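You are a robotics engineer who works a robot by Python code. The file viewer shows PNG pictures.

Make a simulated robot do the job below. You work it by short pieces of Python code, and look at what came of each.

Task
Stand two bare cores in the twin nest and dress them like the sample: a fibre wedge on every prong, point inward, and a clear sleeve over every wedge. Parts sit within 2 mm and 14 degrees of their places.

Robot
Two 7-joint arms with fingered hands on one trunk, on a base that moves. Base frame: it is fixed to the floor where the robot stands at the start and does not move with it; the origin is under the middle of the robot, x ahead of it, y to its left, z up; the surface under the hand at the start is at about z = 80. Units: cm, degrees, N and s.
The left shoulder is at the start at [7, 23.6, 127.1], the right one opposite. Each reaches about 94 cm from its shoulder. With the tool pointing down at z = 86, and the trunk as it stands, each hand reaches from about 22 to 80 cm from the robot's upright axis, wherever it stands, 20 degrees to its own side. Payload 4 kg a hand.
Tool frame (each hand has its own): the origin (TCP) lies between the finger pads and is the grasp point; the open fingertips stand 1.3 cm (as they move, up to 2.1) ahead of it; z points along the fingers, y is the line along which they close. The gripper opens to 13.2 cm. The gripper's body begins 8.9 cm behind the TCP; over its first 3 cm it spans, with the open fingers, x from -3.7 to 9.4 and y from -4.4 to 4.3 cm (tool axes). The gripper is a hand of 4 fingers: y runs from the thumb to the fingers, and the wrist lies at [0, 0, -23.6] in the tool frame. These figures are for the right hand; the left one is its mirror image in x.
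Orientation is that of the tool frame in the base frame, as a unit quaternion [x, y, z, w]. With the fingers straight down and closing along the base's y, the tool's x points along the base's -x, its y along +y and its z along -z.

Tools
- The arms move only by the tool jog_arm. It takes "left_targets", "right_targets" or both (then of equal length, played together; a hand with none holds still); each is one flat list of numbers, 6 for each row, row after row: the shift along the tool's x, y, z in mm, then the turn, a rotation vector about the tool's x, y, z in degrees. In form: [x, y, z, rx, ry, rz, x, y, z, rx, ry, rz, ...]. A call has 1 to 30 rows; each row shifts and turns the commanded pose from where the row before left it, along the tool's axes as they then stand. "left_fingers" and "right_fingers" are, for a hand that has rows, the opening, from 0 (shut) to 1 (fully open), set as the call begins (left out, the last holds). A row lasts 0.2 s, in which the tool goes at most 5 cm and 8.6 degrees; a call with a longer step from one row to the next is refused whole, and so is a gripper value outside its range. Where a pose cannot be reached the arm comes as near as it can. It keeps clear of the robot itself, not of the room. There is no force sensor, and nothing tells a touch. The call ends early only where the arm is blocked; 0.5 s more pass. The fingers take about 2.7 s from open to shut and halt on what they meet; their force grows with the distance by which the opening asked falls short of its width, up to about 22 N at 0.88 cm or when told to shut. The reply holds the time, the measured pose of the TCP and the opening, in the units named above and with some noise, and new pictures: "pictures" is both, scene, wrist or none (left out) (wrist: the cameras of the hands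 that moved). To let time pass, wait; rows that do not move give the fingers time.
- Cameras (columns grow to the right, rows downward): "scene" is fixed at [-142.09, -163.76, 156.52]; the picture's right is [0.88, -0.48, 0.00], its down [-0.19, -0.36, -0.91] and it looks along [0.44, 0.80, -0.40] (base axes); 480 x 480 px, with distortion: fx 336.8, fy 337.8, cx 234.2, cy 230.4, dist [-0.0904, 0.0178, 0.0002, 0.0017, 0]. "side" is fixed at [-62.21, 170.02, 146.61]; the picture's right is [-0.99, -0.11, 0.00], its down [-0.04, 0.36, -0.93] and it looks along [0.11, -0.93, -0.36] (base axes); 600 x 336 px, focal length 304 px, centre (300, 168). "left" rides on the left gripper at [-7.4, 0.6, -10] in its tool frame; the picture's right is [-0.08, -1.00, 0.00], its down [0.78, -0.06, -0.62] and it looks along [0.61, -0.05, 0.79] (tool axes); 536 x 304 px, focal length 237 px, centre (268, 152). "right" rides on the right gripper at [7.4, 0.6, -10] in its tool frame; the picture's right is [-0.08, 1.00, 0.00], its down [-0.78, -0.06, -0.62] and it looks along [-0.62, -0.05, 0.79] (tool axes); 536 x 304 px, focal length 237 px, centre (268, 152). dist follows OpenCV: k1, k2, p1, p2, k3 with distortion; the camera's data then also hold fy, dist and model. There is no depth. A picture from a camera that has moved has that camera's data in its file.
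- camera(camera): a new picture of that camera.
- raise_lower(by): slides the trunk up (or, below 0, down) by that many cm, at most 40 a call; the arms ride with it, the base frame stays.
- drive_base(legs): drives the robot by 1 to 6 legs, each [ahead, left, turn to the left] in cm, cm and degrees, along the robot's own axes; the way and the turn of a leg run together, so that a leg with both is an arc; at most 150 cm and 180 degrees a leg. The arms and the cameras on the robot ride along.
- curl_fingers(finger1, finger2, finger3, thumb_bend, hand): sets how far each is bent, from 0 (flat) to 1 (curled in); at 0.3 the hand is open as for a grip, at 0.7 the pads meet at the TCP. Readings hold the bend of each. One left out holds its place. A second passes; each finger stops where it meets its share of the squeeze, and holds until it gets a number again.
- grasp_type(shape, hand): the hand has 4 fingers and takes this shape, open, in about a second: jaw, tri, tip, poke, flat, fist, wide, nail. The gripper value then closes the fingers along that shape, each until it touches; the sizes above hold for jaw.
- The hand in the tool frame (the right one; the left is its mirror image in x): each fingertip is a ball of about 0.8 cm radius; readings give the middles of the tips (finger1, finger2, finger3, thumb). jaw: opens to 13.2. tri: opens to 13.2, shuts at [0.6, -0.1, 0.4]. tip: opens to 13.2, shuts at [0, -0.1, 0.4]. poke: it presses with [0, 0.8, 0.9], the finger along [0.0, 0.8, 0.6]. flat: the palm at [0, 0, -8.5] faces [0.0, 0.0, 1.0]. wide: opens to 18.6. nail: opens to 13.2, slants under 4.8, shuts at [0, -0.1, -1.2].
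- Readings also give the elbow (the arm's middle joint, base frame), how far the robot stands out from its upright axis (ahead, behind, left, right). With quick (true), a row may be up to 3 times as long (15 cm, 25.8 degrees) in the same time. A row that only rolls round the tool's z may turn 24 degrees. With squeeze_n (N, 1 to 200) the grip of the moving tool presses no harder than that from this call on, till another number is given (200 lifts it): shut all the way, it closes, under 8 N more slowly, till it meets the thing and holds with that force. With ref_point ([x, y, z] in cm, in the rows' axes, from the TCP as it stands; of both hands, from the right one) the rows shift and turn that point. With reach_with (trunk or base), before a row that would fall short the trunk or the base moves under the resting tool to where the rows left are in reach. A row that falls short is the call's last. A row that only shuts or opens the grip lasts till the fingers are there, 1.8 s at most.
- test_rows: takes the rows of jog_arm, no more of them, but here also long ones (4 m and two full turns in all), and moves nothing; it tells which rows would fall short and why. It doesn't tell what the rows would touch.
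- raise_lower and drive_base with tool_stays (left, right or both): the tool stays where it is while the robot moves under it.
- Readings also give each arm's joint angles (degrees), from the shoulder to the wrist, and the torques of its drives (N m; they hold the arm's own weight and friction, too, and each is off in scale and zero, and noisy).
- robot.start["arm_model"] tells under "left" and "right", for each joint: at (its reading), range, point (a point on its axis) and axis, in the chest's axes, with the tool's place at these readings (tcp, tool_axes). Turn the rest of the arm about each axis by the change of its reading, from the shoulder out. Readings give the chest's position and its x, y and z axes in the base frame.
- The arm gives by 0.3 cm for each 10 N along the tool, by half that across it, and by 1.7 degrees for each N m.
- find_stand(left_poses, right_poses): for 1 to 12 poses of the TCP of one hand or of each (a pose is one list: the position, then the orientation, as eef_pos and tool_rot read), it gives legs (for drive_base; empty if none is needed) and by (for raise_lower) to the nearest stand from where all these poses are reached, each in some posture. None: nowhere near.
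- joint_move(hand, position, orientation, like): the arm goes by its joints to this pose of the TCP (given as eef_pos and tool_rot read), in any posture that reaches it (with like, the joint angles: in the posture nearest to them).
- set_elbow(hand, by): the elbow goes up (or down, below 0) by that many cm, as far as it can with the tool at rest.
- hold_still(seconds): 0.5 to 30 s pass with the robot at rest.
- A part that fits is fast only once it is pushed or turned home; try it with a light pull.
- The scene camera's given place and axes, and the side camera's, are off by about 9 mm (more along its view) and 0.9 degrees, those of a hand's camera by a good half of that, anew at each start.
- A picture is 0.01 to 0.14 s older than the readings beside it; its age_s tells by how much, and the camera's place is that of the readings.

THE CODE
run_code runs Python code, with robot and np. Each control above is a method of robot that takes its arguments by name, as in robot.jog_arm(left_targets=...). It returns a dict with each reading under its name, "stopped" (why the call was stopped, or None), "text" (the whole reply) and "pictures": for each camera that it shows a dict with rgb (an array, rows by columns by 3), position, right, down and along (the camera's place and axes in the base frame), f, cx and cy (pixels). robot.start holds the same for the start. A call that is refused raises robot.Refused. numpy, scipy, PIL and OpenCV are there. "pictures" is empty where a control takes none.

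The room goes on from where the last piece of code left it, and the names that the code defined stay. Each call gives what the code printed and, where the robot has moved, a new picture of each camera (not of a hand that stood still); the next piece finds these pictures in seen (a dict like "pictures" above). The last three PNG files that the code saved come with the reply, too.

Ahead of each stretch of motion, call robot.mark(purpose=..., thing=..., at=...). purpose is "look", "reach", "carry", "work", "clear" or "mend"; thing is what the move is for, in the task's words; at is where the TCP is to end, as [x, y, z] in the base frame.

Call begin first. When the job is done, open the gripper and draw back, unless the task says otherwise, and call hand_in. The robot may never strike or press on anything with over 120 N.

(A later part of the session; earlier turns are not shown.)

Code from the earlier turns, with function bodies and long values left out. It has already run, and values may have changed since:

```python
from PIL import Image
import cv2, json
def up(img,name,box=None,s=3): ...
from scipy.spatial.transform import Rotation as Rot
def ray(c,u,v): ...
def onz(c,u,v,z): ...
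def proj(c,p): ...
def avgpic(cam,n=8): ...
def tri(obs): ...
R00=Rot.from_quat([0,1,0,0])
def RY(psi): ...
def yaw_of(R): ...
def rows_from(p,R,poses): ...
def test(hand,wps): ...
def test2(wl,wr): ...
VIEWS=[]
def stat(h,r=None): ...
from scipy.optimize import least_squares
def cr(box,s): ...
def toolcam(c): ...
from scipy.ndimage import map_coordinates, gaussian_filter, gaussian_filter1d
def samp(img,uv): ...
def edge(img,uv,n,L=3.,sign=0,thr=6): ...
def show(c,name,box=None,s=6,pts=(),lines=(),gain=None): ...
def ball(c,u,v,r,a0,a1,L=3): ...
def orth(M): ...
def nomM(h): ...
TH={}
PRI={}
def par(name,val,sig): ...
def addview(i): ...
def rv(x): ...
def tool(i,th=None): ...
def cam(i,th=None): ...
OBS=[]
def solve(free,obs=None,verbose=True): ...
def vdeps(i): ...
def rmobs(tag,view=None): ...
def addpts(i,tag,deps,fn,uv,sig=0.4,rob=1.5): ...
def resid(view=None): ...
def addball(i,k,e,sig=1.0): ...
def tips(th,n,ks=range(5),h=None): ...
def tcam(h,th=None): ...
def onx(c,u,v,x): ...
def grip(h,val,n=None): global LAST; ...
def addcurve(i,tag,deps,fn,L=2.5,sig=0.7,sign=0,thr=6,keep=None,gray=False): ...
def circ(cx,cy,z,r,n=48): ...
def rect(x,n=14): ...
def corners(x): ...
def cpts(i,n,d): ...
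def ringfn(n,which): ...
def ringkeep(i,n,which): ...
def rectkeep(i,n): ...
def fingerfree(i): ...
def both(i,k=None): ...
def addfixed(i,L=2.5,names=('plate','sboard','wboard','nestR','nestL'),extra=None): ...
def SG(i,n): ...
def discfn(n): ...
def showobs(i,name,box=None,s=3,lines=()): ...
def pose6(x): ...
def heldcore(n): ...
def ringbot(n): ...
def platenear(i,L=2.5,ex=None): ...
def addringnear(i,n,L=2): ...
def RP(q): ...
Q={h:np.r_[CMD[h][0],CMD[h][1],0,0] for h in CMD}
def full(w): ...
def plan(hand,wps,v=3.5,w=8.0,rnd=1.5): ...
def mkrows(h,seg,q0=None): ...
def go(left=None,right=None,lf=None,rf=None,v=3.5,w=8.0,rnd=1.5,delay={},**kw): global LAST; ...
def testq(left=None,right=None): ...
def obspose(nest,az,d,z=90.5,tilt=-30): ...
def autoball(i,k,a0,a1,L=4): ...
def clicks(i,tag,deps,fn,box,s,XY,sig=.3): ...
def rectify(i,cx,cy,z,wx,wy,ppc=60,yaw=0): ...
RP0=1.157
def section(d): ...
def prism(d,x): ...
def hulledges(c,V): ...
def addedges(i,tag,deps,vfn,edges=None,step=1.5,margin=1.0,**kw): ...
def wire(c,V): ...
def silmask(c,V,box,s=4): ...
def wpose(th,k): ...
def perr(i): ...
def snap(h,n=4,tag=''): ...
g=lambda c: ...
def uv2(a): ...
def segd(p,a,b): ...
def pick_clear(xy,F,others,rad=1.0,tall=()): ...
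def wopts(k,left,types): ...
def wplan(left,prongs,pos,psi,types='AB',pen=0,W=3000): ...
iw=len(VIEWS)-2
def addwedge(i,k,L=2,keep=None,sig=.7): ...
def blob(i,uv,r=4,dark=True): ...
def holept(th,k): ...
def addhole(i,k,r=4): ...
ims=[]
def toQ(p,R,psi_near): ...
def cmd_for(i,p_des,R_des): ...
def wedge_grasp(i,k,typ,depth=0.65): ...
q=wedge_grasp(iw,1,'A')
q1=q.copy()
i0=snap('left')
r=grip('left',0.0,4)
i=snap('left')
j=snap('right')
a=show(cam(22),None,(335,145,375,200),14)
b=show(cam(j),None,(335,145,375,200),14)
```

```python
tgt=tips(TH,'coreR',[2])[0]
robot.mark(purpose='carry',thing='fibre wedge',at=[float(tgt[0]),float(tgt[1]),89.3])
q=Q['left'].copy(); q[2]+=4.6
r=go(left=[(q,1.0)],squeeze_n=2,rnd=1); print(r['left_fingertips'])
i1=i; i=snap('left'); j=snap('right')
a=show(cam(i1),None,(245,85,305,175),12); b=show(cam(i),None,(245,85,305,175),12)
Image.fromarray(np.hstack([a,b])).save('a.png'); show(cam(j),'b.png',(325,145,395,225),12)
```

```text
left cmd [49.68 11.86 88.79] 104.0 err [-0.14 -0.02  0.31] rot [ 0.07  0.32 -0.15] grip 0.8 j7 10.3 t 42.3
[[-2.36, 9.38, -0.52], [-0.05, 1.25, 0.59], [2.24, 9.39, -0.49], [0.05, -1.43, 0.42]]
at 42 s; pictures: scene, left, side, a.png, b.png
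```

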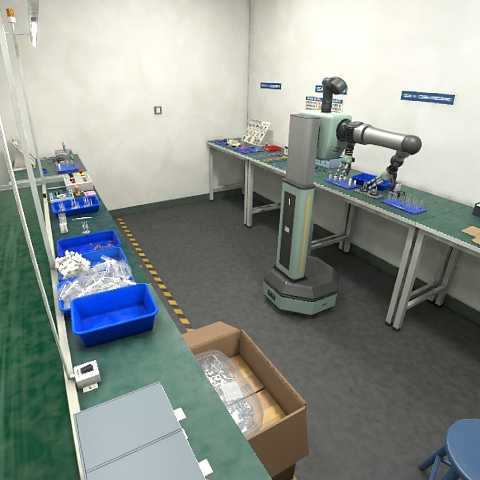

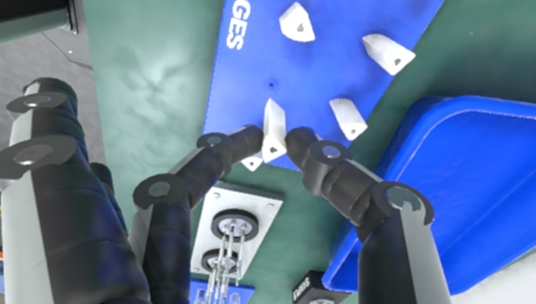

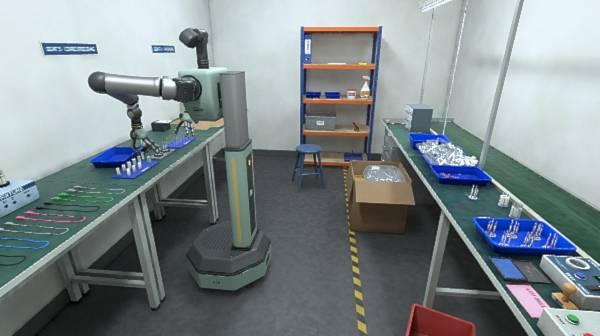

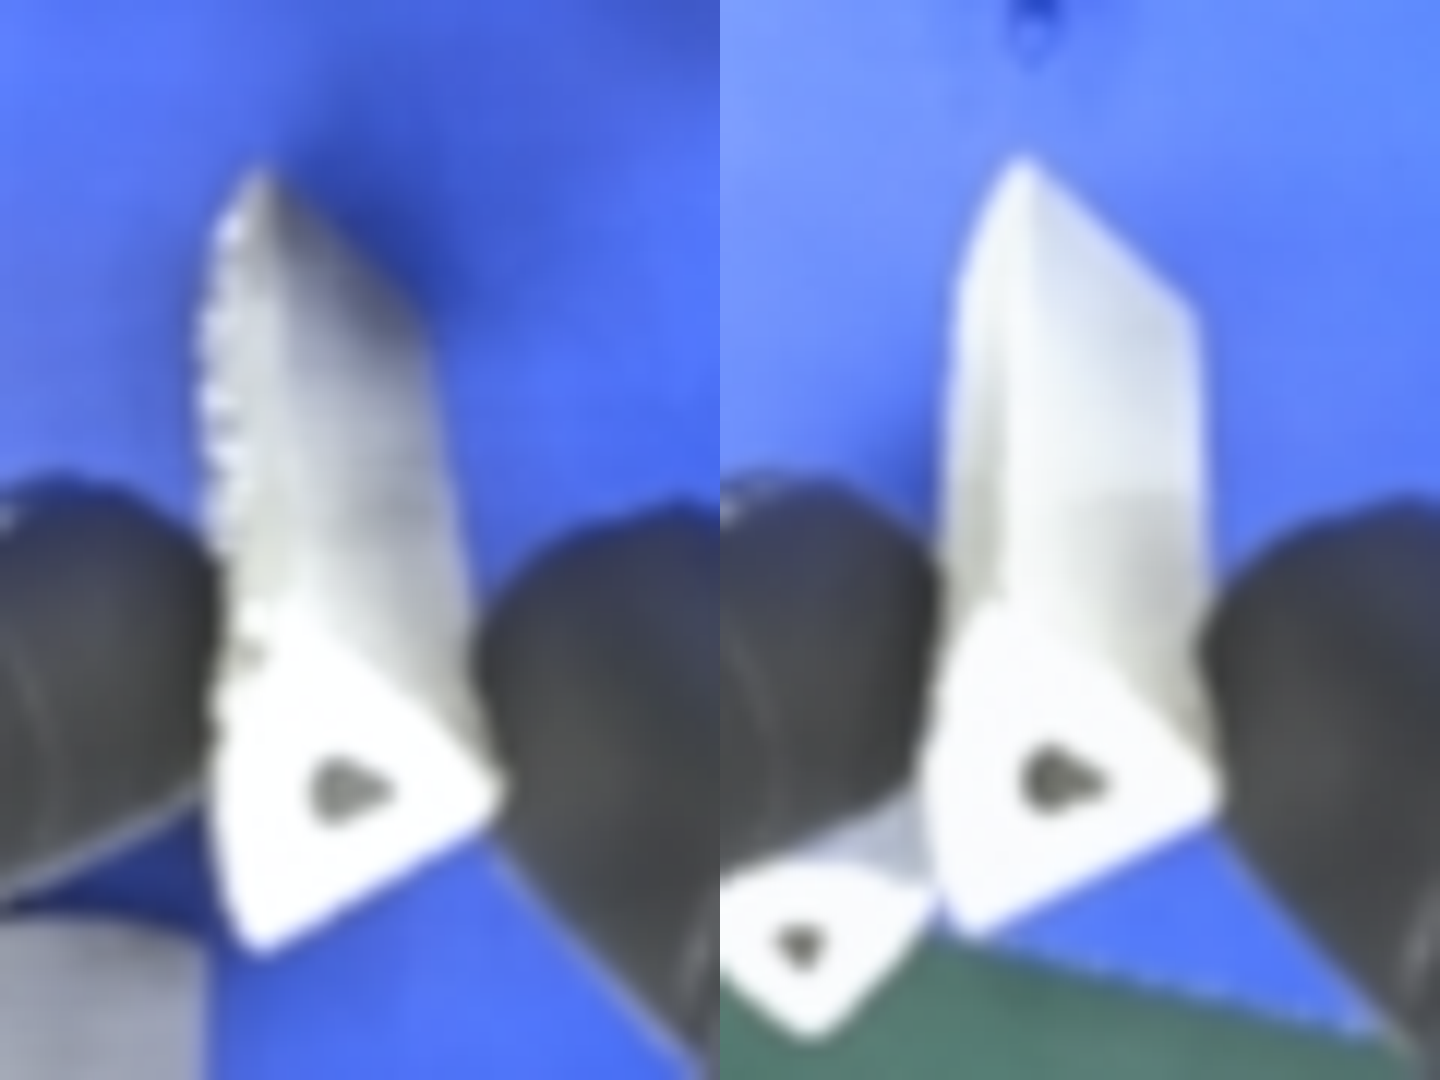

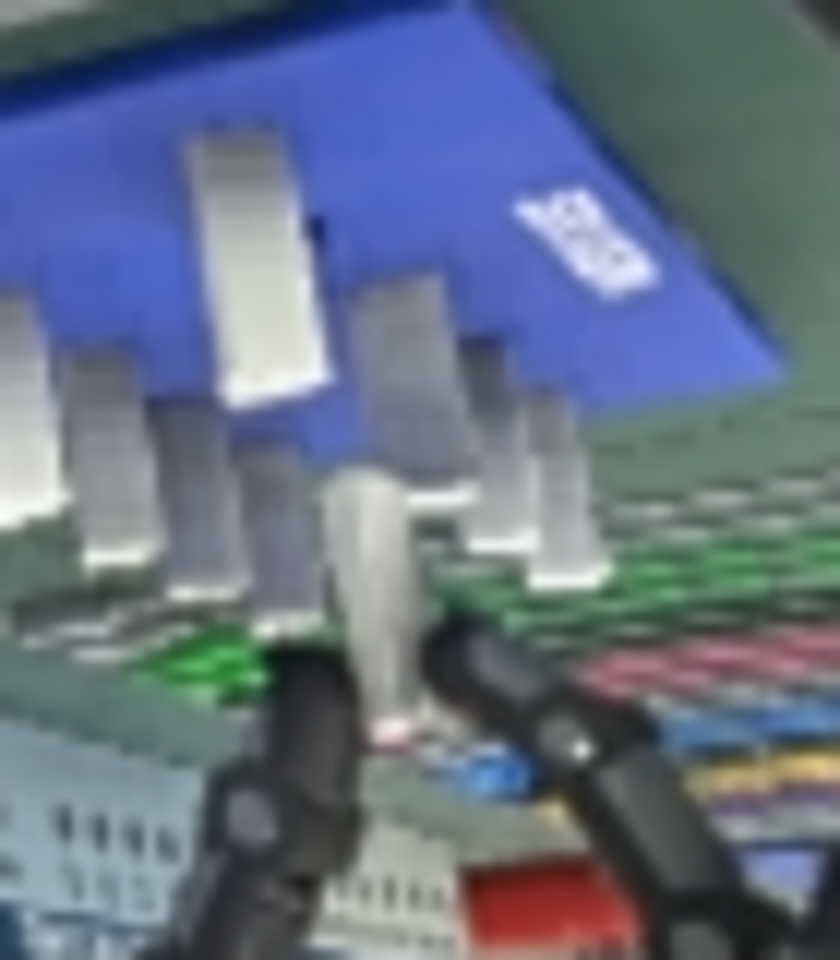

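```python
def to6(p,R):
    f=least_squares(lambda x:Rot.from_matrix((rv([x[1],x[2],0])@rv([0,0,x[0]])).T@R).as_rotvec(),[np.degrees(np.arctan2(R[1,0],R[0,0])),0,0]); return np.r_[p,f.x]
# in-hand pose: in the frame H = tool frame turned so that z is up (H = tool*R00^-1)
RH=R00.as_matrix()
def inworld(i,th,n):
    p,R=tool(i,th); R=R@RH.T; q,Rq=pose6(th[n]); return p+R@q,R@Rq
def heldV(i,n,dim):
    def vfn(th):
        p,R=inworld(i,th,n); d=th[dim]; s=section(d); m=len(s)
        return np.vstack([np.c_[s,np.zeros(m)],np.c_[s,np.full(m,d[3])]])@R.T+p
    return vfn
def addheld(i,iv,n,L=2,hmax=2.3,sig=.5,keep=None,dim='wdim',thr=8):
    """part n held in the tool of view i, seen in view iv"""
    p,R=inworld(i,TH,n)
    k=lambda uv,P:((P-p)@R[:,2]<hmax)&(keep(uv,P) if keep else True)
    deps=[n,dim]+(['v%d'%i] if iv!=i else [])
    return addedges(iv,n,deps,heldV(i,n,dim),L=L,keep=(both(iv,k) if iv!=i else k),thr=thr,sig=sig,step=1.2)
def addheldhole(i,n,sig=.7):
    def fn(th): p,R=inworld(i,th,n); return [p+R[:,2]*th['wdim'][3]]
    uv=blob(i,proj(cam(i),fn(TH))[0],6)
    if uv is not None: addpts(i,n+'hole',[n,'wdim'],fn,[uv],sig=sig,rob=3)
par('h1',[0,0.0,-3.72,90,0,0],np.array([.2,.3,.12,8,4,6]))
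for rep in range(4):
    L=[4,2.5,1.5,1.5][rep]
    addfixed(i,L=L,names=('wboard','plate','nestL')); rmobs('nestLi',i); addringnear(i,'nestL',L)
    for k in (2,7): addwedge(i,k,L); addhole(i,k,5)
    addheld(i,i,'h1',L,keep=lambda uv,P:uv[:,1]<125); addheldhole(i,'h1')
    s=solve(['v%d'%i,'h1'],verbose=False)
print(TH['h1'],s['h1']); resid(i)
V=heldV(i,'h1','wdim')(TH)
a=showobs(i,None,(245,85,305,175),12,lines=[wire(cam(i),V)]); b=show(cam(j),None,(335,165,375,225),18,lines=[wire(cam(j),V)])
Image.fromarray(np.hstack([a,b])).save('a.png')
```

```text
[-0.05 -0.1  -3.86 87.29 -1.31  0.23] [0.05 0.01 0.11 1.22 0.49 0.86]
26 wboard 16 rms 0.72 | 26 plate 20 rms 0.32 | 26 nestLo 24 rms 0.24 | 26 nestLb 22 rms 0.22 | 26 w2 71 rms 0.16 | 26 hole2 2 rms 0.04 | 26 w7 87 rms 0.23 | 26 hole7 2 rms 0.19 | 26 h1 46 rms 0.59 | 26 h1hole 2 rms 0.55 |
at 42 s; pictures: a.png
```

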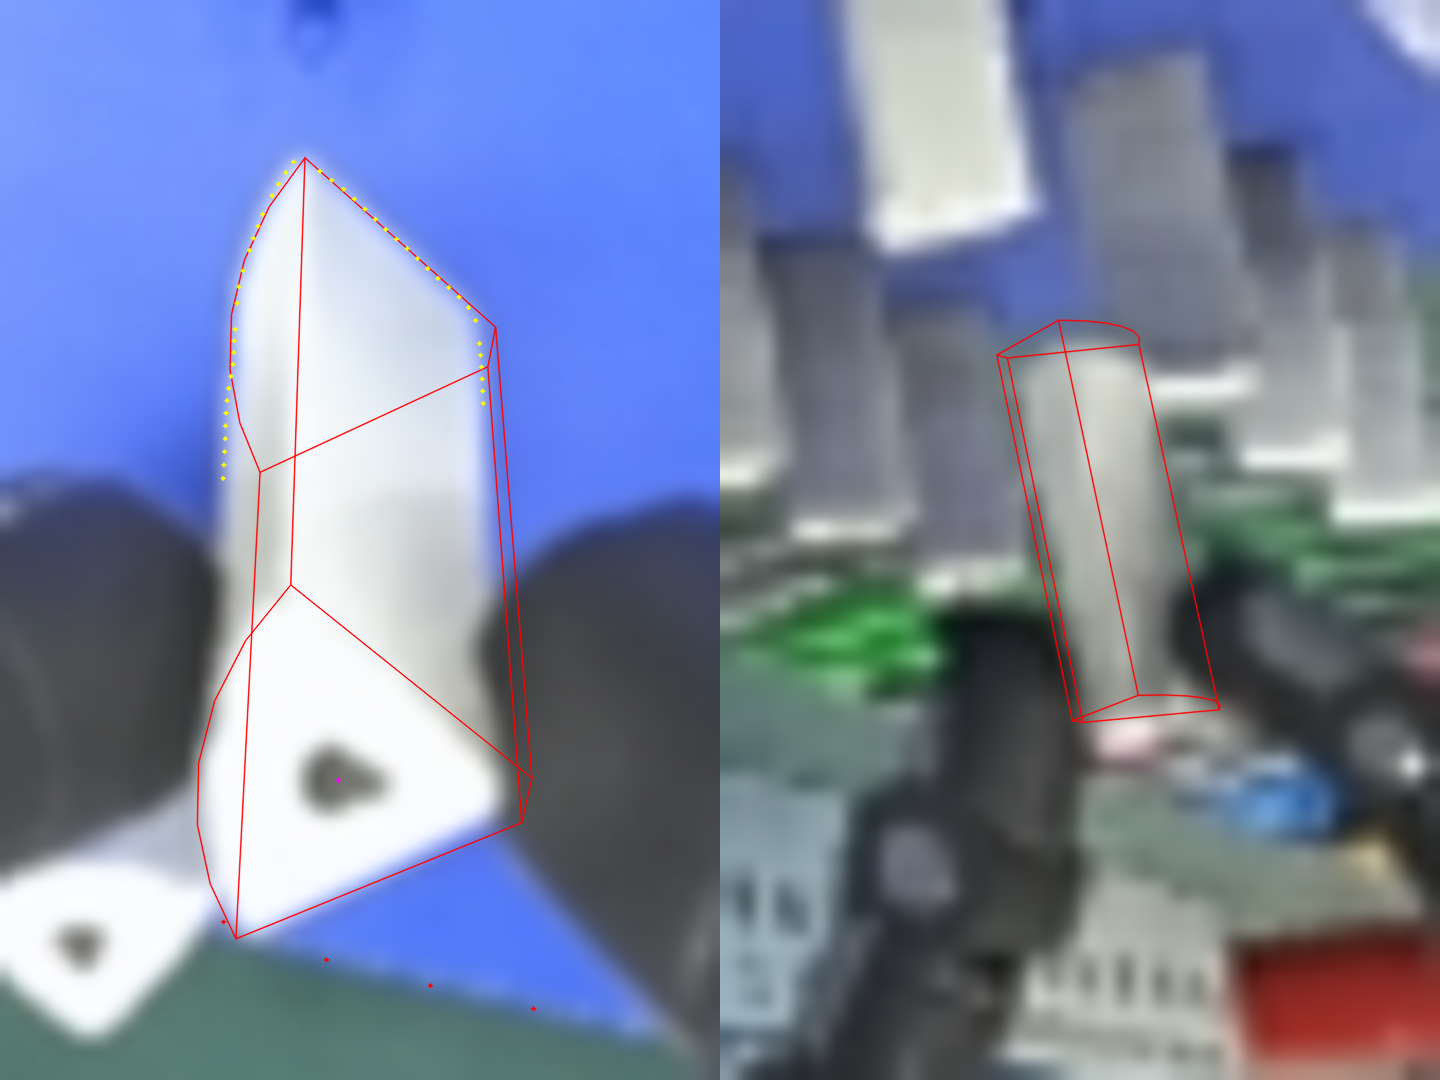

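```python
def heldV(i,n,dim):
    def vfn(th):
        p,R=inworld(i,th,n); d=th[dim]; s=section(d); m=len(s); e=th.get(n+'s',[1,1,1]); c0=(d[0]+d[2])/2-RP0
        lo=np.c_[c0+(s[:,0]-c0)*e[0],s[:,1]*e[2],np.zeros(m)]; hi=np.c_[c0+(s[:,0]-c0)*e[1],s[:,1]*e[2],np.full(m,d[3])]
        return np.vstack([lo,hi])@R.T+p
    return vfn
def addheld(i,iv,n,L=2,hmax=2.3,sig=.5,keep=None,dim='wdim',thr=8,hmin=-1):
    p,R=inworld(i,TH,n)
    k=lambda uv,P:((P-p)@R[:,2]<hmax)&((P-p)@R[:,2]>hmin)&(keep(uv,P) if keep else True)
    deps=[n,dim]+([n+'s'] if n+'s' in TH else [])+(['v%d'%i] if iv!=i else [])
    return addedges(iv,n,deps,heldV(i,n,dim),L=L,keep=(both(iv,k) if iv!=i else k),thr=thr,sig=sig,step=1.2)
par('h1s',[.95,.87,1.0],np.array([.06,.06,.015]))
for rep in range(3):
    addheld(i,i,'h1',1.5,keep=lambda uv,P:uv[:,1]<125); addheldhole(i,'h1')
    s=solve(['v%d'%i,'h1','h1s'],verbose=False)
print(TH['h1'],s['h1'],TH['h1s']); resid(i)
def place_cmd(i,n,pos,yaw):
    """command that puts held part n (bottom centre) at pos, upright, heading yaw"""
    q,Rq=pose6(TH[n]); RHw=rv([0,0,yaw])@Rq.T
    return cmd_for(i,np.array(pos)-RHw@q,Rot.from_matrix(RHw@RH))
tgt=tips(TH,'coreR',[2])[0]; q=place_cmd(i,'h1',tgt+[0,0,0.7],TH['coreR'][3]+144); print(tgt,q)
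p=Q['left'].copy(); p[1]-=3; p[2]=93.2; q1=q.copy(); q1[2]=93.3; q1[1]+=1
r=go(left=[p,q1,(q,1.0)],v=3)
ih=i; i=snap('left'); j=snap('right')
V=heldV(i,'h1','wdim')(TH)
show(cam(i),'a.png',(220,50,330,180),9,lines=[wire(cam(i),V)],pts=[proj(cam(i),tips(TH,'coreR'))]); show(cam(j),'b.png',(230,130,330,240),10,lines=[wire(cam(j),V)],pts=[proj(cam(j),tips(TH,'coreR'))])
```

```text
[ 0.06 -0.06 -3.74 88.77 -1.54 -0.08] [0.06 0.01 0.11 1.19 0.45 0.83] [0.91 0.88 1.  ]
26 wboard 16 rms 0.72 | 26 plate 20 rms 0.32 | 26 nestLo 24 rms 0.24 | 26 nestLb 22 rms 0.22 | 26 w2 71 rms 0.16 | 26 hole2 2 rms 0.04 | 26 w7 87 rms 0.23 | 26 hole7 2 rms 0.19 | 26 h1 51 rms 0.08 | 26 h1hole 2 rms 0.23 | 
[ 50.25 -15.62  87.94] [ 50.47 -15.62  92.21 117.78  -1.32   0.17]
left cmd [ 50.47 -15.62  92.21] 117.8 err [-0.11 -0.07  0.25] rot [-0.06  0.21 -0.2 ] grip 0.75 j7 32.8 t 45.4
at 45 s; pictures: scene, left, side, a.png, b.png
```

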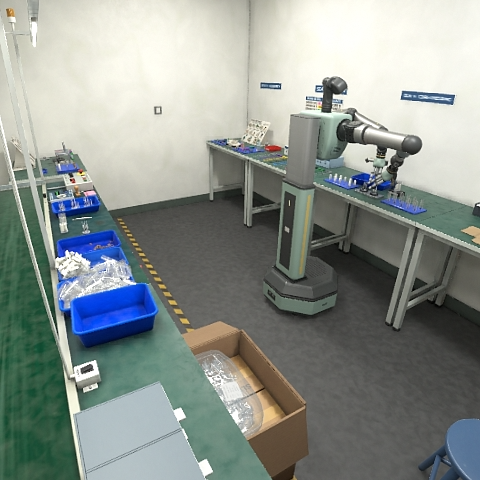

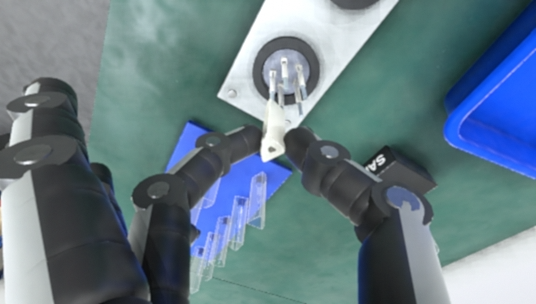

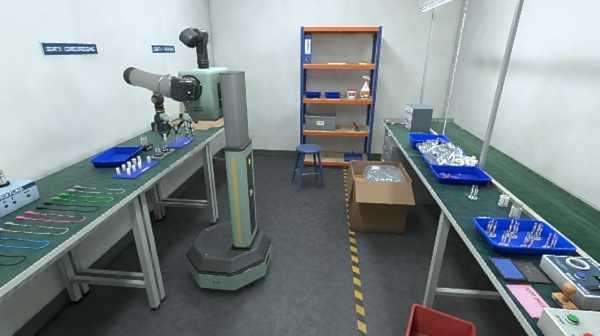

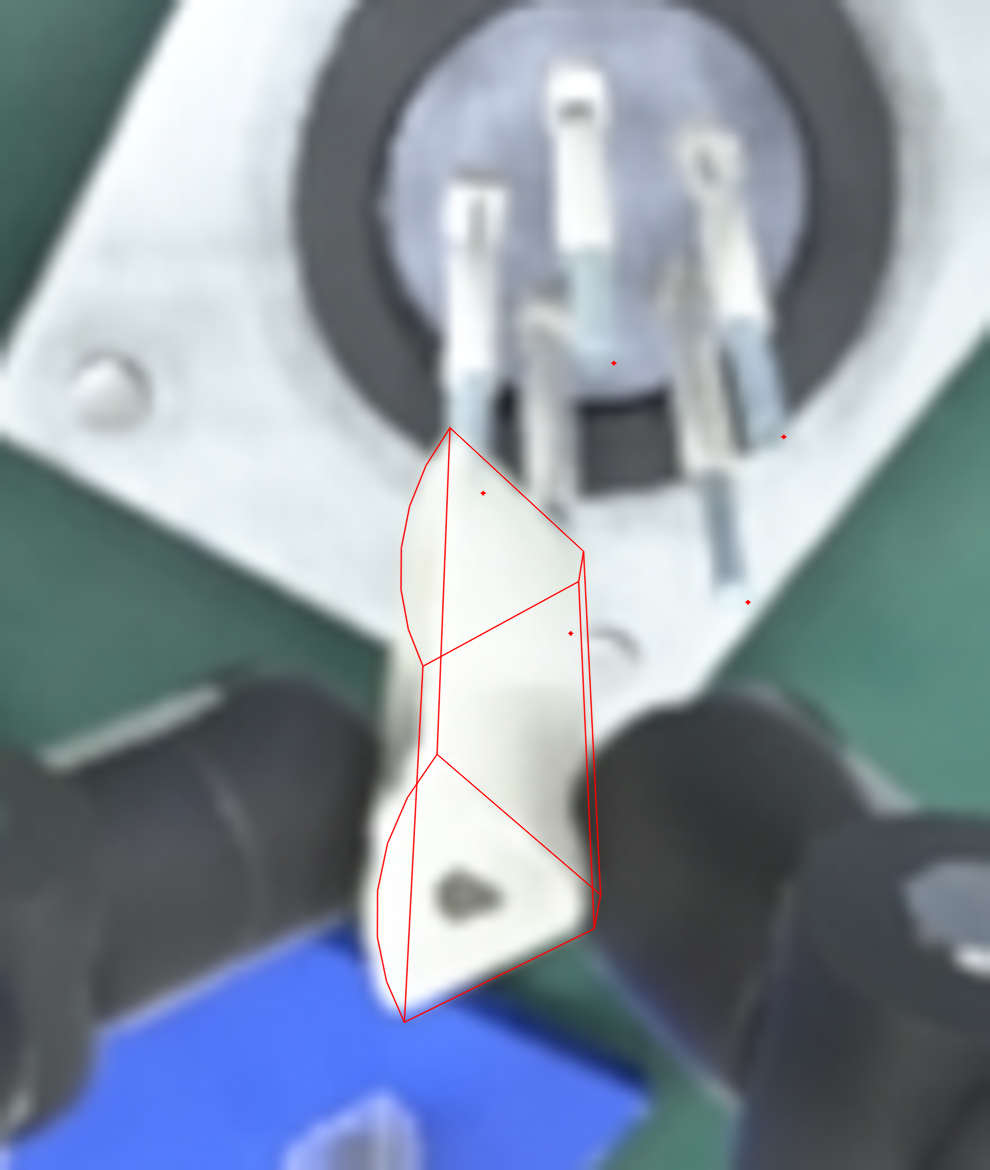

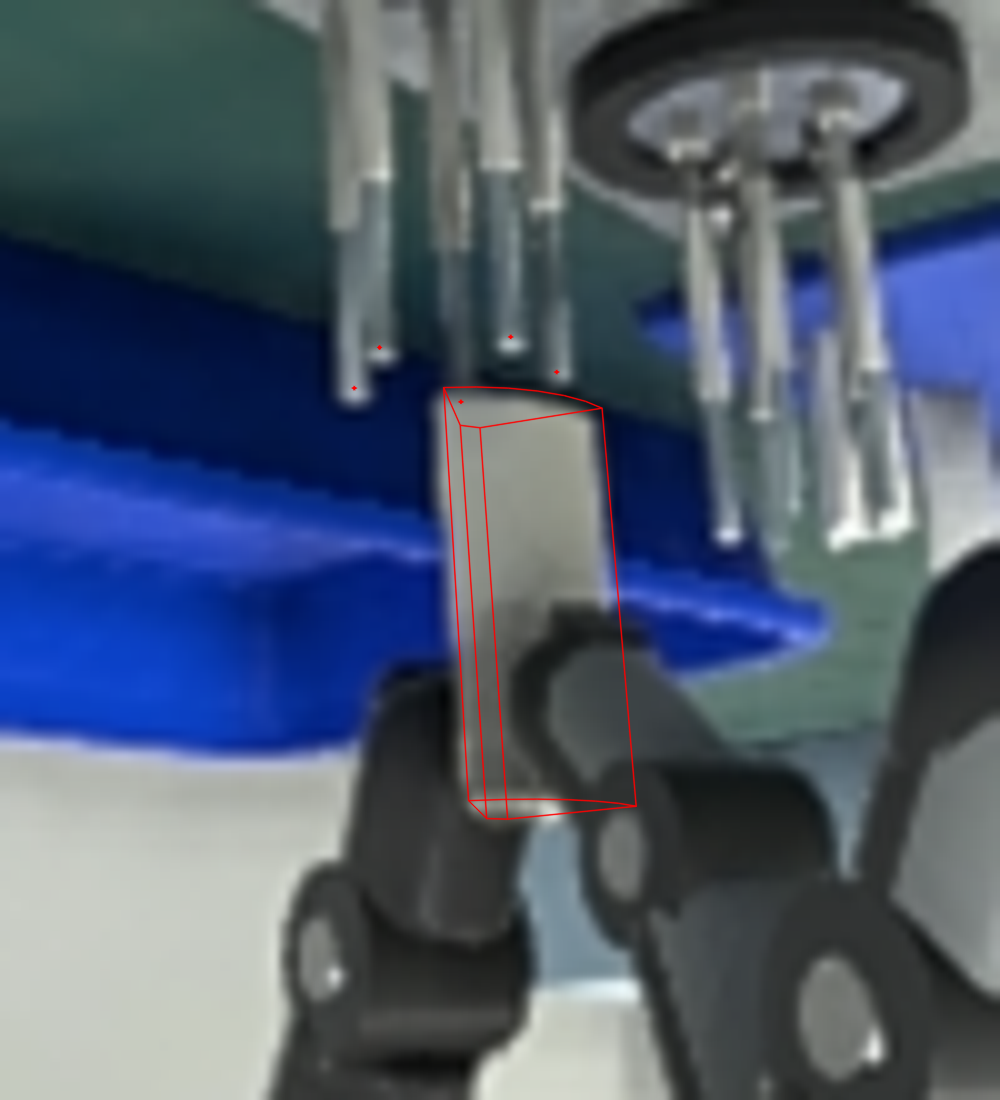

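```python
par('prong',[0.14,1.9],np.array([.03,.2]))
def addshafts(iv,core,ks,L=1.5,keep=None,sig=.8,z0=.3,z1=1.6):
    zs=np.linspace(z0,z1,5)
    def fn(th,c):
        T=tips(th,core,ks); P=[];D=[]
        for t in T:
            d=t[:2]-c['position'][:2]; n=np.array([-d[1],d[0],0])/np.linalg.norm(d)
            for s in (-1,1):
                for z in zs: P.append(t+s*n*th['prong'][0]-[0,0,z]); D.append([0,0,s])
        return np.array(P),np.array(D,float)
    return addcurve(iv,'sh'+core,[core,'coredim','prong'],fn,L=L,sig=sig,keep=both(iv,keep),thr=7)
def outside(iv,Vs,m=1.5):
    hs=[cv2.convexHull(proj(cam(iv),V).astype(np.float32)) for V in Vs]
    return lambda uv,P:np.array([all(cv2.pointPolygonTest(h,(float(a),float(b)),True)<-m for h in hs) for a,b in uv])
def addtips(iv,core,ks=range(5),keep=None,sig=.3,r=2):
    uv0=proj(cam(iv),tips(TH,core)); g=gaussian_filter(VIEWS[iv]['rgb'].astype(float).mean(2),0.5); K=[];U=[]
    ok=keep(uv0,None) if keep else np.ones(5,bool)
    for k in ks:
        if not ok[k]: continue
        X,Y=np.meshgrid(np.arange(-1.6,1.61,.1),np.arange(-1.6,1.61,.1)); G=np.stack([X,Y],-1)+uv0[k]; v=samp(g,G); a=np.unravel_index(v.argmax(),v.shape)
        if 0<a[0]<32 and 0<a[1]<32: K.append(k);U.append(G[a])
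    if K: addpts(iv,'tips'+core,[core,'coredim'],lambda th:tips(th,core,K),U,sig=sig,rob=.6)
    return K
def addworld(iv,L=2,keep=None):
    h=VIEWS[iv]['hand']
    addfixed(iv,L=L,names=('plate','nestR','nestL','sboard'),extra=keep)
    for n in('nestR','nestL'):
        rmobs(n+'i',iv)
        k=ringkeep(iv,n,'i'); addcurve(iv,n+'b',[n,'ring','plate'],ringbot(n),L,sig=.8,keep=both(iv,lambda uv,P:k(uv,P)&(keep(uv,P) if keep else True)),sign=SG(iv,n))
par('h1b',TH['h1'],np.array([.15,.2,.08,4,3,3])); par('h1bs',TH['h1s'],np.array([.04,.04,.015]))
for rep in range(4):
    L=[3.5,2,1.5,1.5][rep]; V=heldV(i,'h1b','wdim')(TH)
    addworld(i,L,outside(i,[V])); addworld(j,L,outside(j,[V]))
    addtips(j,'coreR',keep=outside(j,[V]))
    if rep>0: addshafts(i,'coreR',range(5),keep=outside(i,[V])); addshafts(j,'coreR',range(5),L=1,keep=outside(j,[V]))
    addheld(i,i,'h1b',min(L,2),keep=lambda uv,P:uv[:,1]<125,thr=10); addheldhole(i,'h1b'); addheld(i,j,'h1b',min(L,2),hmax=2.0)
    s=solve(['v%d'%i,'v%d'%j,'h1b','h1bs','coreR','prong'],verbose=False)
def report(i,n,core,k):
    p,R=inworld(i,TH,n); t=tips(TH,core,[k])[0]; x=to6(p,R)
    print('part-tip',np.round(p-t,3).tolist(),'yaw err %.1f'%((x[3]-TH[core][3]-72*k+180)%360-180),'tilt',x[4:],'| in hand',TH[n],TH.get(n+'s'),'core',np.round(TH[core],3).tolist())
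report(i,'h1b','coreR',2); print(s['h1b'],TH['prong']); resid(i);resid(j); perr(i)
V=heldV(i,'h1b','wdim')(TH)
showobs(i,'a.png',(220,30,330,180),8,lines=[wire(cam(i),V)]); showobs(j,'b.png',(230,130,330,240),10,lines=[wire(cam(j),V)])
```

```text
part-tip [0.177, -0.054, 0.756] yaw err -0.3 tilt [ 0.18 -1.26] | in hand [ 0.04 -0.08 -3.75 88.62 -2.77  0.29] [0.9  0.89 1.01] core [51.266, -15.121, 81.6, 62.644]
[0.02 0.01 0.03 1.05 0.49 0.58] [0.14 1.9 ]
28 plate 17 rms 0.21 | 28 nestRo 24 rms 0.29 | 28 nestLo 5 rms 0.43 | 28 sboard 13 rms 0.50 | 28 nestRb 16 rms 0.11 | 28 shcoreR 33 rms 0.35 | 28 h1b 31 rms 0.36 | 28 h1bhole 2 rms 0.20 | 
29 plate 26 rms 0.44 | 29 nestRo 21 rms 0.18 | 29 nestLo 24 rms 0.32 | 29 sboard 18 rms 0.15 | 29 nestRb 21 rms 0.07 | 29 nestLb 23 rms 0.14 | 29 tipscoreR 8 rms 0.30 | 29 shcoreR 38 rms 0.36 | 29 h1b 42 rms 0.17 | 
28 left cmd [-0.02 -0.1   0.22] read [ 0.09 -0.02 -0.02] campl [ 0.11  0.12 -0.05] rot [-0.09  0.23 -0.07]
at 45 s; pictures: a.png, b.png
```

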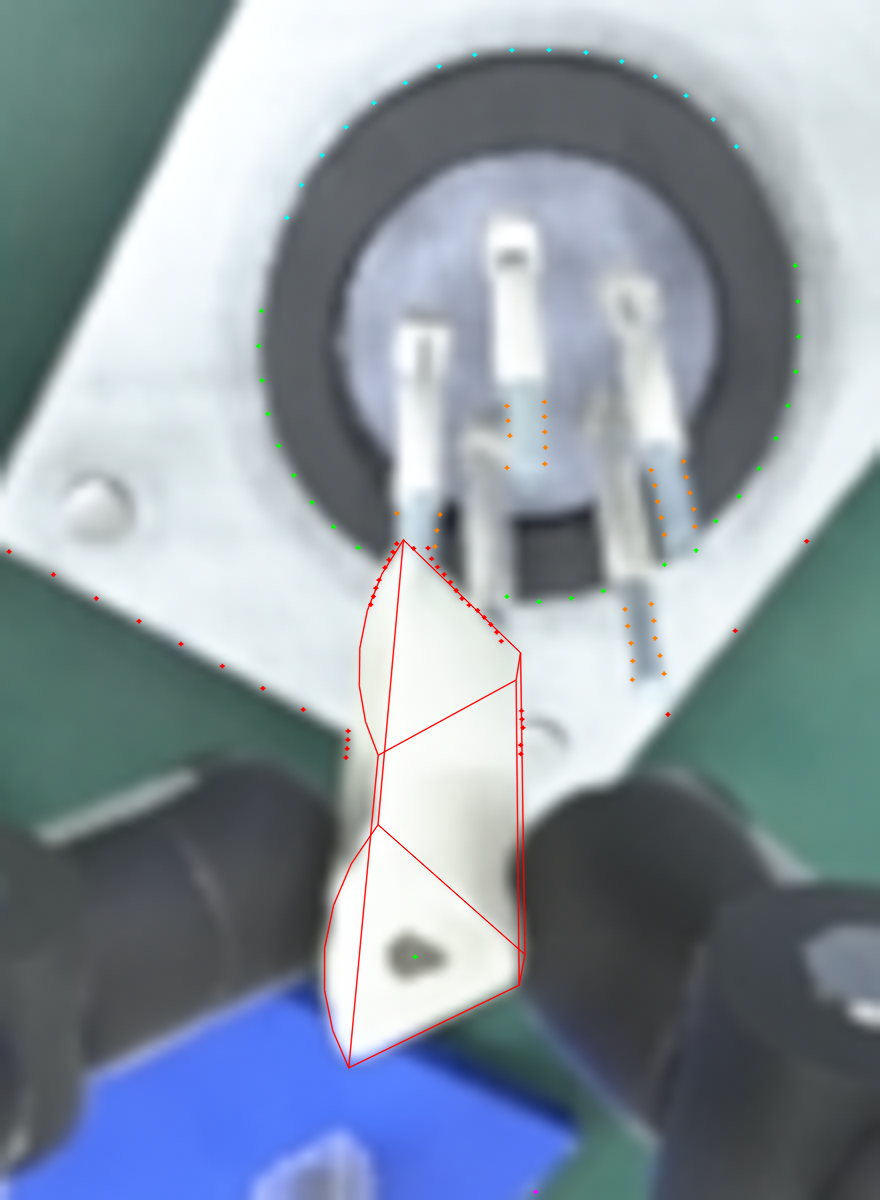

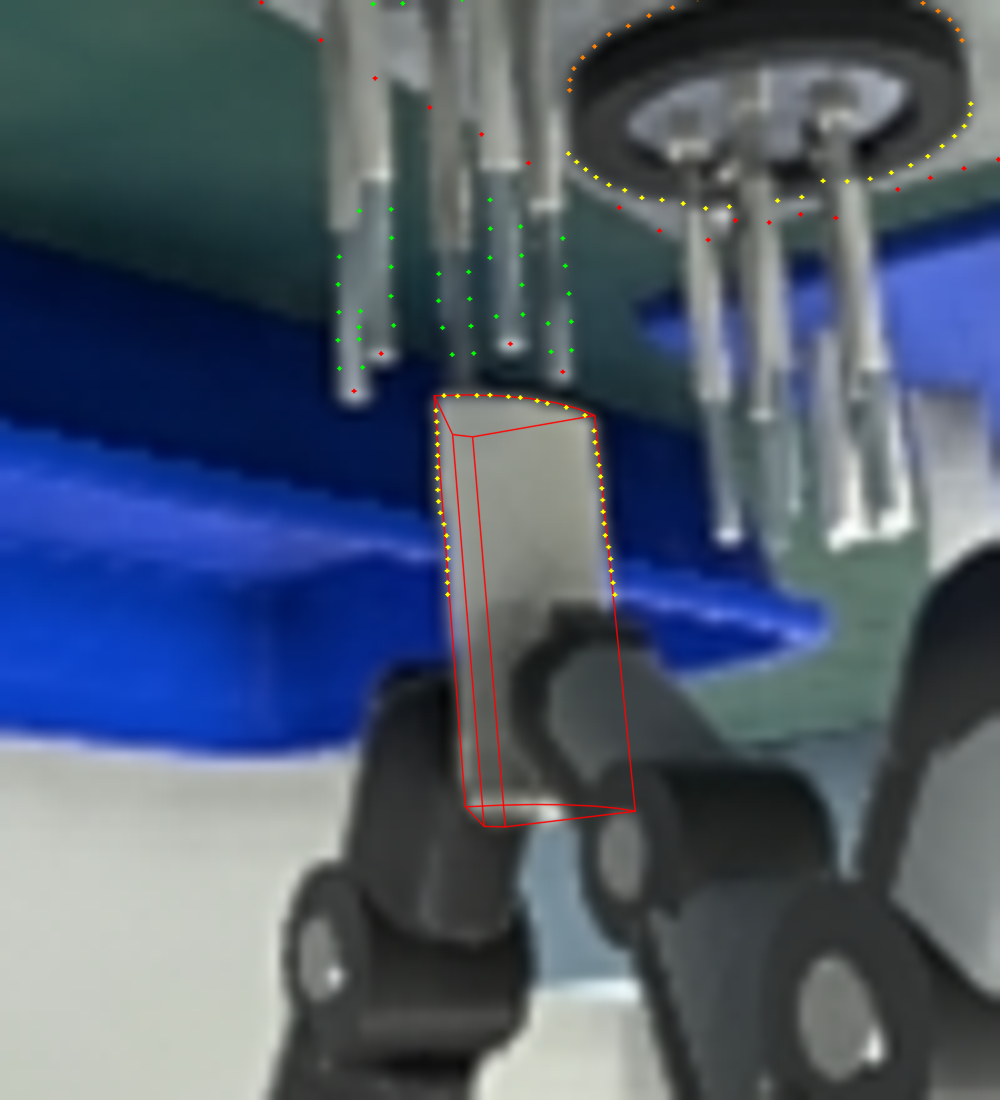

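```python
PLACED={'coreR':{}, 'coreL':{}}   # prong -> 'w' or 's'
def placedV(core,k,dim='wdim',z0=0.8):
    t=tips(TH,core,[k],h=z0)[0]; return prism(TH[dim],[*t,TH[core][3]+72*k,0,0])
HN=[0]
def measure(prev,core,k,pics=True,ij=None,hole=True):
    i,j=ij or (snap('left'),snap('right'))
    HN[0]+=1; n='h%d_'%HN[0]
    par(n,TH[prev],np.array([.1,.12,.08,2.5,2,2])); par(n+'s',TH[prev+'s'],np.array([.03,.03,.01]))
    PRI[core]=(TH[core].copy(),np.array([.03,.03,.01,1.5]))
    obs0=len(OBS)
    for rep in range(4):
        L=[3.5,2,1.5,1.5][rep]; V=heldV(i,n,'wdim')(TH); Vs=[V]+[placedV(c_,m) for c_ in PLACED for m in PLACED[c_]]
        addworld(i,L,outside(i,Vs)); addworld(j,L,outside(j,Vs))
        addtips(j,core,keep=outside(j,[V]))
        if rep>0: addshafts(i,core,range(5),keep=outside(i,Vs)); addshafts(j,core,range(5),L=1,keep=outside(j,[V]),z1=1.2)
        addheld(i,i,n,min(L,2),keep=lambda uv,P:uv[:,1]<125,thr=10); addheld(i,j,n,min(L,2),hmax=2.0)
        if hole: addheldhole(i,n)
        s=solve(['v%d'%i,'v%d'%j,n,n+'s',core],obs=[o for o in OBS if o['view'] in (i,j)],verbose=False)
    report(i,n,core,k); perr(i)
    print({(o['view'],o['tag']):(len(o['e']),round(float(np.sqrt(np.mean(o['fn'](TH,cam(o['view']))**2))),2)) for o in OBS if o['view'] in(i,j) and (o['tag'].startswith(n) or core in o['tag'])})
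    if pics:
        V=heldV(i,n,'wdim')(TH); m=proj(cam(j),tips(TH,core).mean(0))[0].astype(int)
        a=showobs(i,None,(230,55,320,175),7,lines=[wire(cam(i),V)[0]]); b=showobs(j,None,(m[0]-35,m[1]-45,m[0]+35,m[1]+39),10,lines=[wire(cam(j),V)[0]])
        Image.fromarray(np.hstack([a,b])).save('a.png')
    return i,j,n
tgt=tips(TH,'coreR',[2])[0]; q=place_cmd(i,'h1b',tgt+[0,0,0.22],TH['coreR'][3]+144); print(q-Q['left'])
r=go(left=[(q,0.3)],rnd=1)
i,j,n=measure('h1b','coreR',2)
```

```text
[-0.09  0.07 -0.54  0.32 -1.2  -0.43]
left cmd [ 50.37 -15.55  91.68] 118.1 err [-0.08 -0.04  0.07] rot [ 0.01  0.09 -0.26] grip 0.75 j7 32.3 t 46.3
part-tip [-0.051, 0.025, 0.204] yaw err 0.2 tilt [0.11 0.08] | in hand [ 0.07 -0.07 -3.71 88.4  -2.6   0.16] [0.87 0.87 1.02] core [51.265, -15.112, 81.598, 62.142]
30 left cmd [-0.07 -0.07  0.17] read [ 0.02 -0.03  0.09] campl [0.15 0.01 0.07] rot [-0.01  0.11 -0.16]
{(31, 'tipscoreR'): (2, 0.14), (30, 'shcoreR'): (29, 0.34), (31, 'shcoreR'): (29, 0.41), (30, 'h1_'): (38, 0.48), (31, 'h1_'): (42, 0.19), (30, 'h1_hole'): (1, 0.26)}
at 46 s; pictures: scene, left, side, a.png
```

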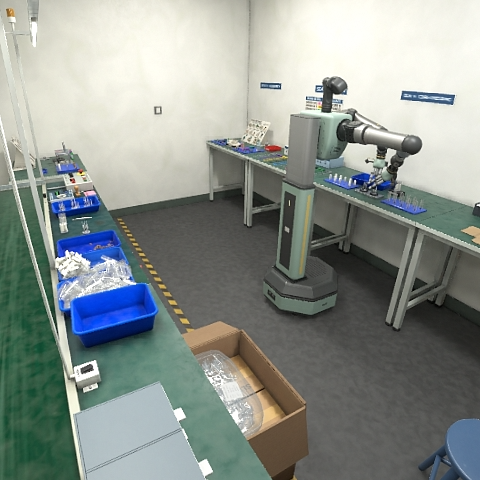

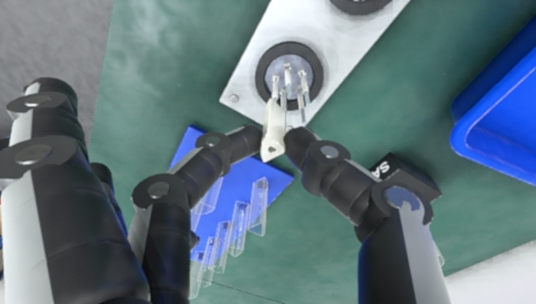

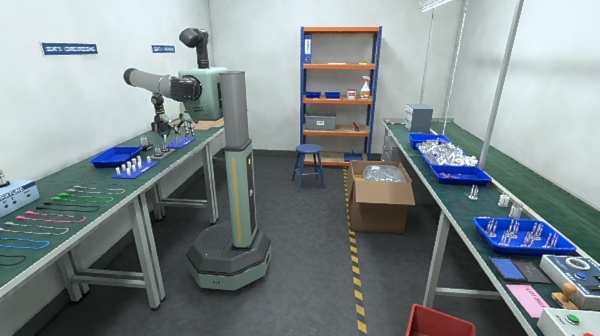

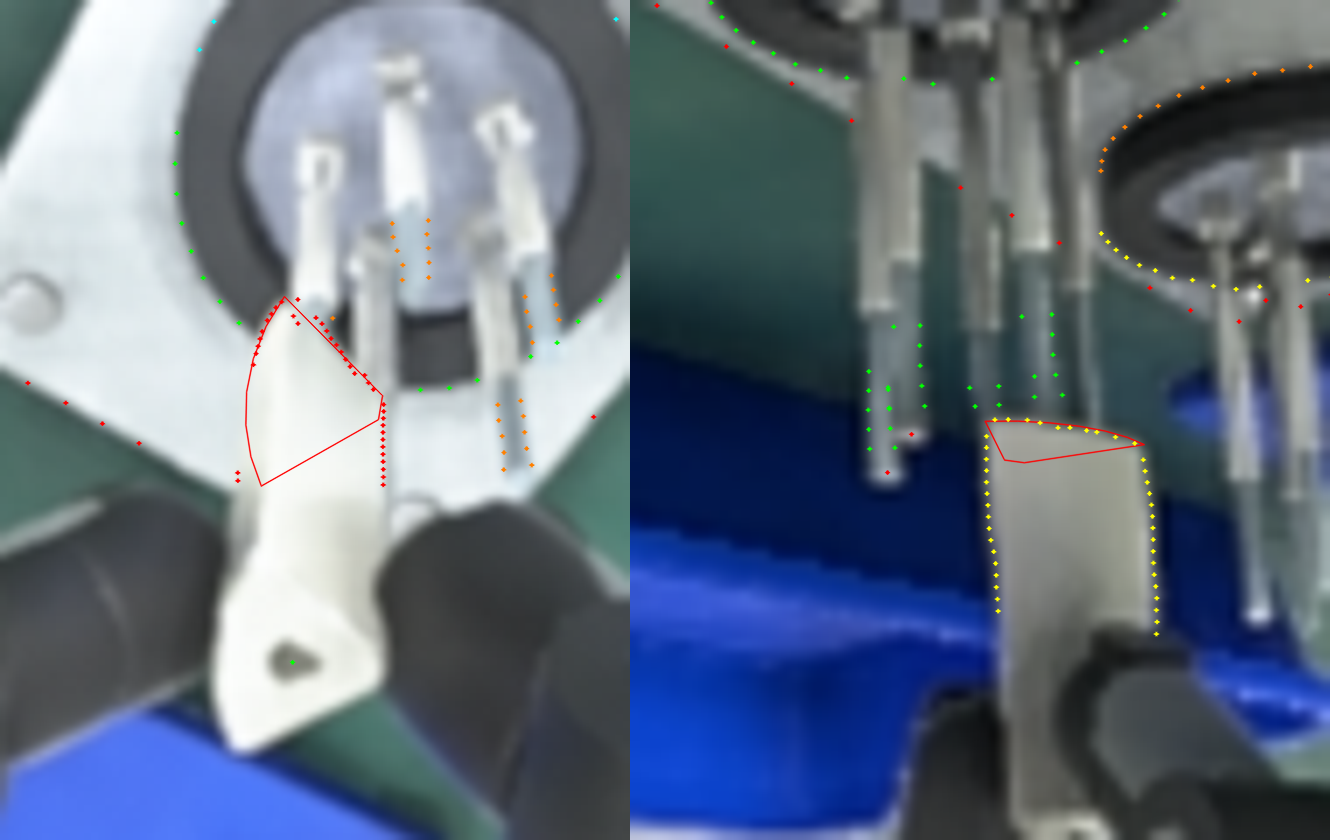

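```python
q=Q['left'].copy(); q[:3]+=[0.035,-0.018,-0.08]; q2=q.copy(); q2[2]-=1.0
r=go(left=[(q,0.1),(q2,0.3)],rnd=1); print(r['left_fingertips'])
i,j,n=measure(n,'coreR',2)
```

```text
left cmd [ 50.41 -15.57  90.6 ] 118.1 err [-0.18 -0.04  0.15] rot [-0.25  0.11 -0.25] grip 0.75 j7 32.0 t 48.0
[[-2.36, 9.38, -0.52], [0.02, 1.19, 0.6], [2.24, 9.39, -0.49], [-0.05, -1.34, 0.41]]
part-tip [-0.05, 0.067, -0.91] yaw err 1.8 tilt [0.06 0.03] | in hand [ 0.07 -0.08 -3.72 90.45 -2.75  0.13] [0.87 0.87 1.01] core [51.257, -15.126, 81.599, 62.646]
32 left cmd [-0.11 -0.04  0.15] read [ 0.07  0.   -0.01] campl [ 0.07  0.1  -0.  ] rot [-0.16  0.17 -0.14]
{(33, 'tipscoreR'): (2, 0.17), (32, 'shcoreR'): (22, 0.57), (33, 'shcoreR'): (17, 0.37), (32, 'h2_'): (35, 0.49), (33, 'h2_'): (41, 0.28), (32, 'h2_hole'): (1, 0.1)}
at 48 s; pictures: scene, left, side, a.png
```

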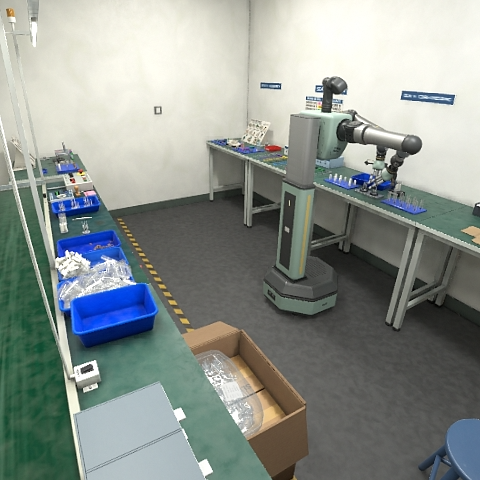

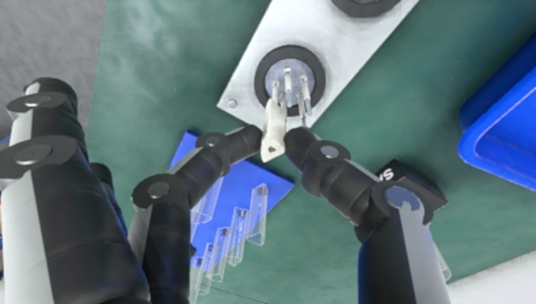

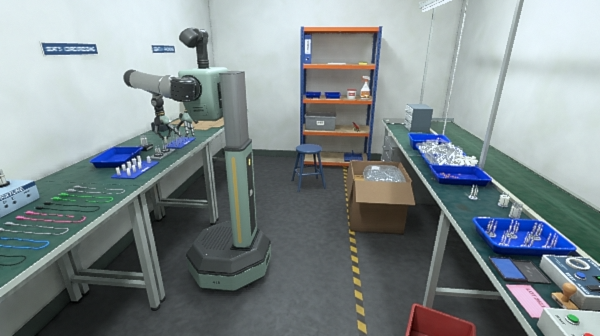

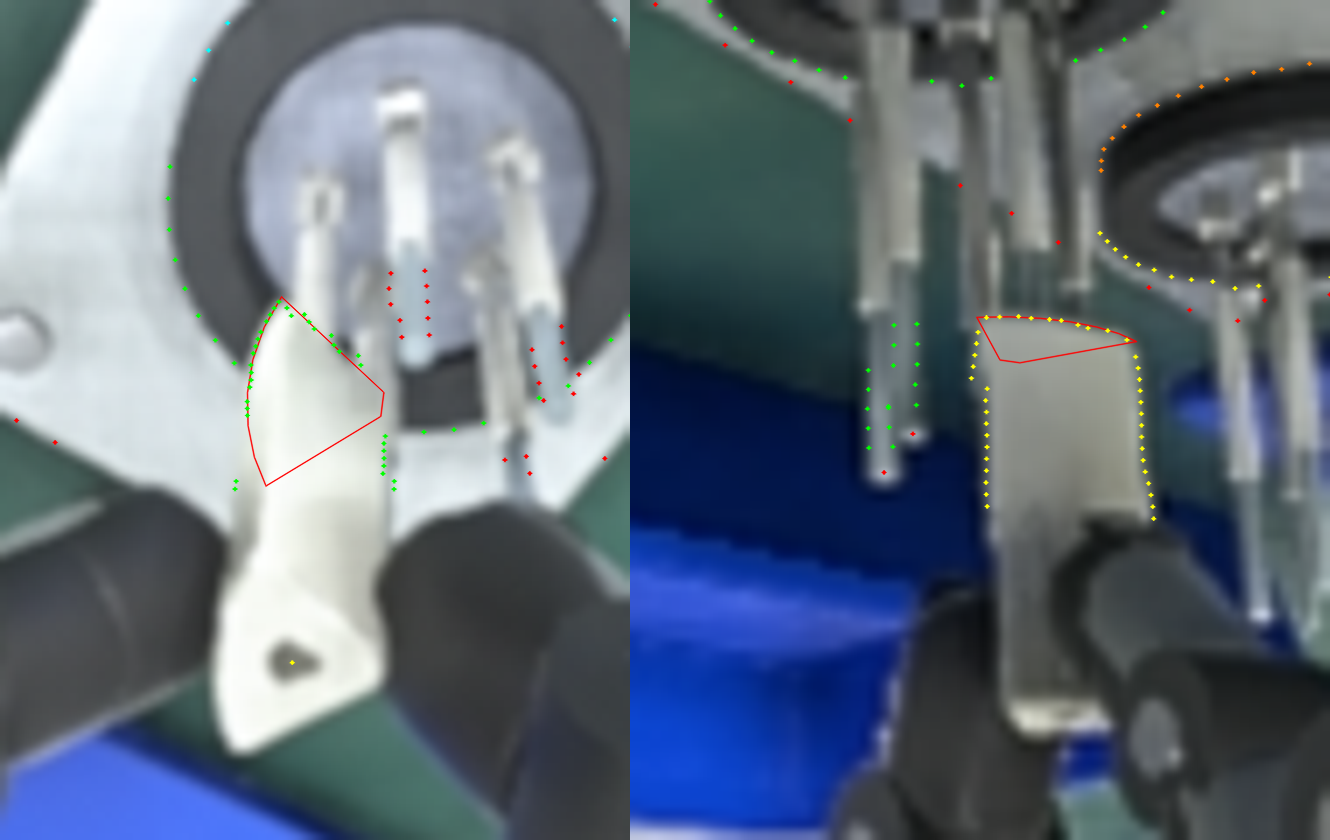

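```python
q=Q['left'].copy(); q[:3]+=[0.045,-0.055,-0.6]; q2=q.copy(); q2[2]-=0.98
r=go(left=[(q,0.3),(q2,0.3)],rnd=1); print(r['left_fingertips'])
i,j,n=measure(n,'coreR',2)
```

```text
left cmd [ 50.45 -15.62  89.02] 118.1 err [-0.21 -0.3   0.3 ] rot [-0.09  0.15 -0.26] grip 0.75 j7 31.4 t 49.8
[[-2.36, 9.38, -0.52], [0.02, 1.19, 0.6], [2.24, 9.39, -0.49], [-0.05, -1.34, 0.41]]
part-tip [-0.072, -0.048, -2.47] yaw err 0.3 tilt [1.04 1.12] | in hand [ 0.11 -0.07 -3.73 89.03 -2.24 -1.2 ] [0.88 0.85 1.01] core [51.267, -15.147, 81.598, 62.662]
34 left cmd [-0.14 -0.15  0.17] read [ 0.07  0.14 -0.13] campl [-0.01  0.17 -0.12] rot [-0.12  0.19 -0.14]
{(35, 'tipscoreR'): (2, 0.08), (34, 'shcoreR'): (18, 0.35), (35, 'shcoreR'): (20, 0.52), (34, 'h3_'): (45, 0.38), (35, 'h3_'): (39, 0.28), (34, 'h3_hole'): (1, 0.55)}
at 50 s; pictures: scene, left, side, a.png
```

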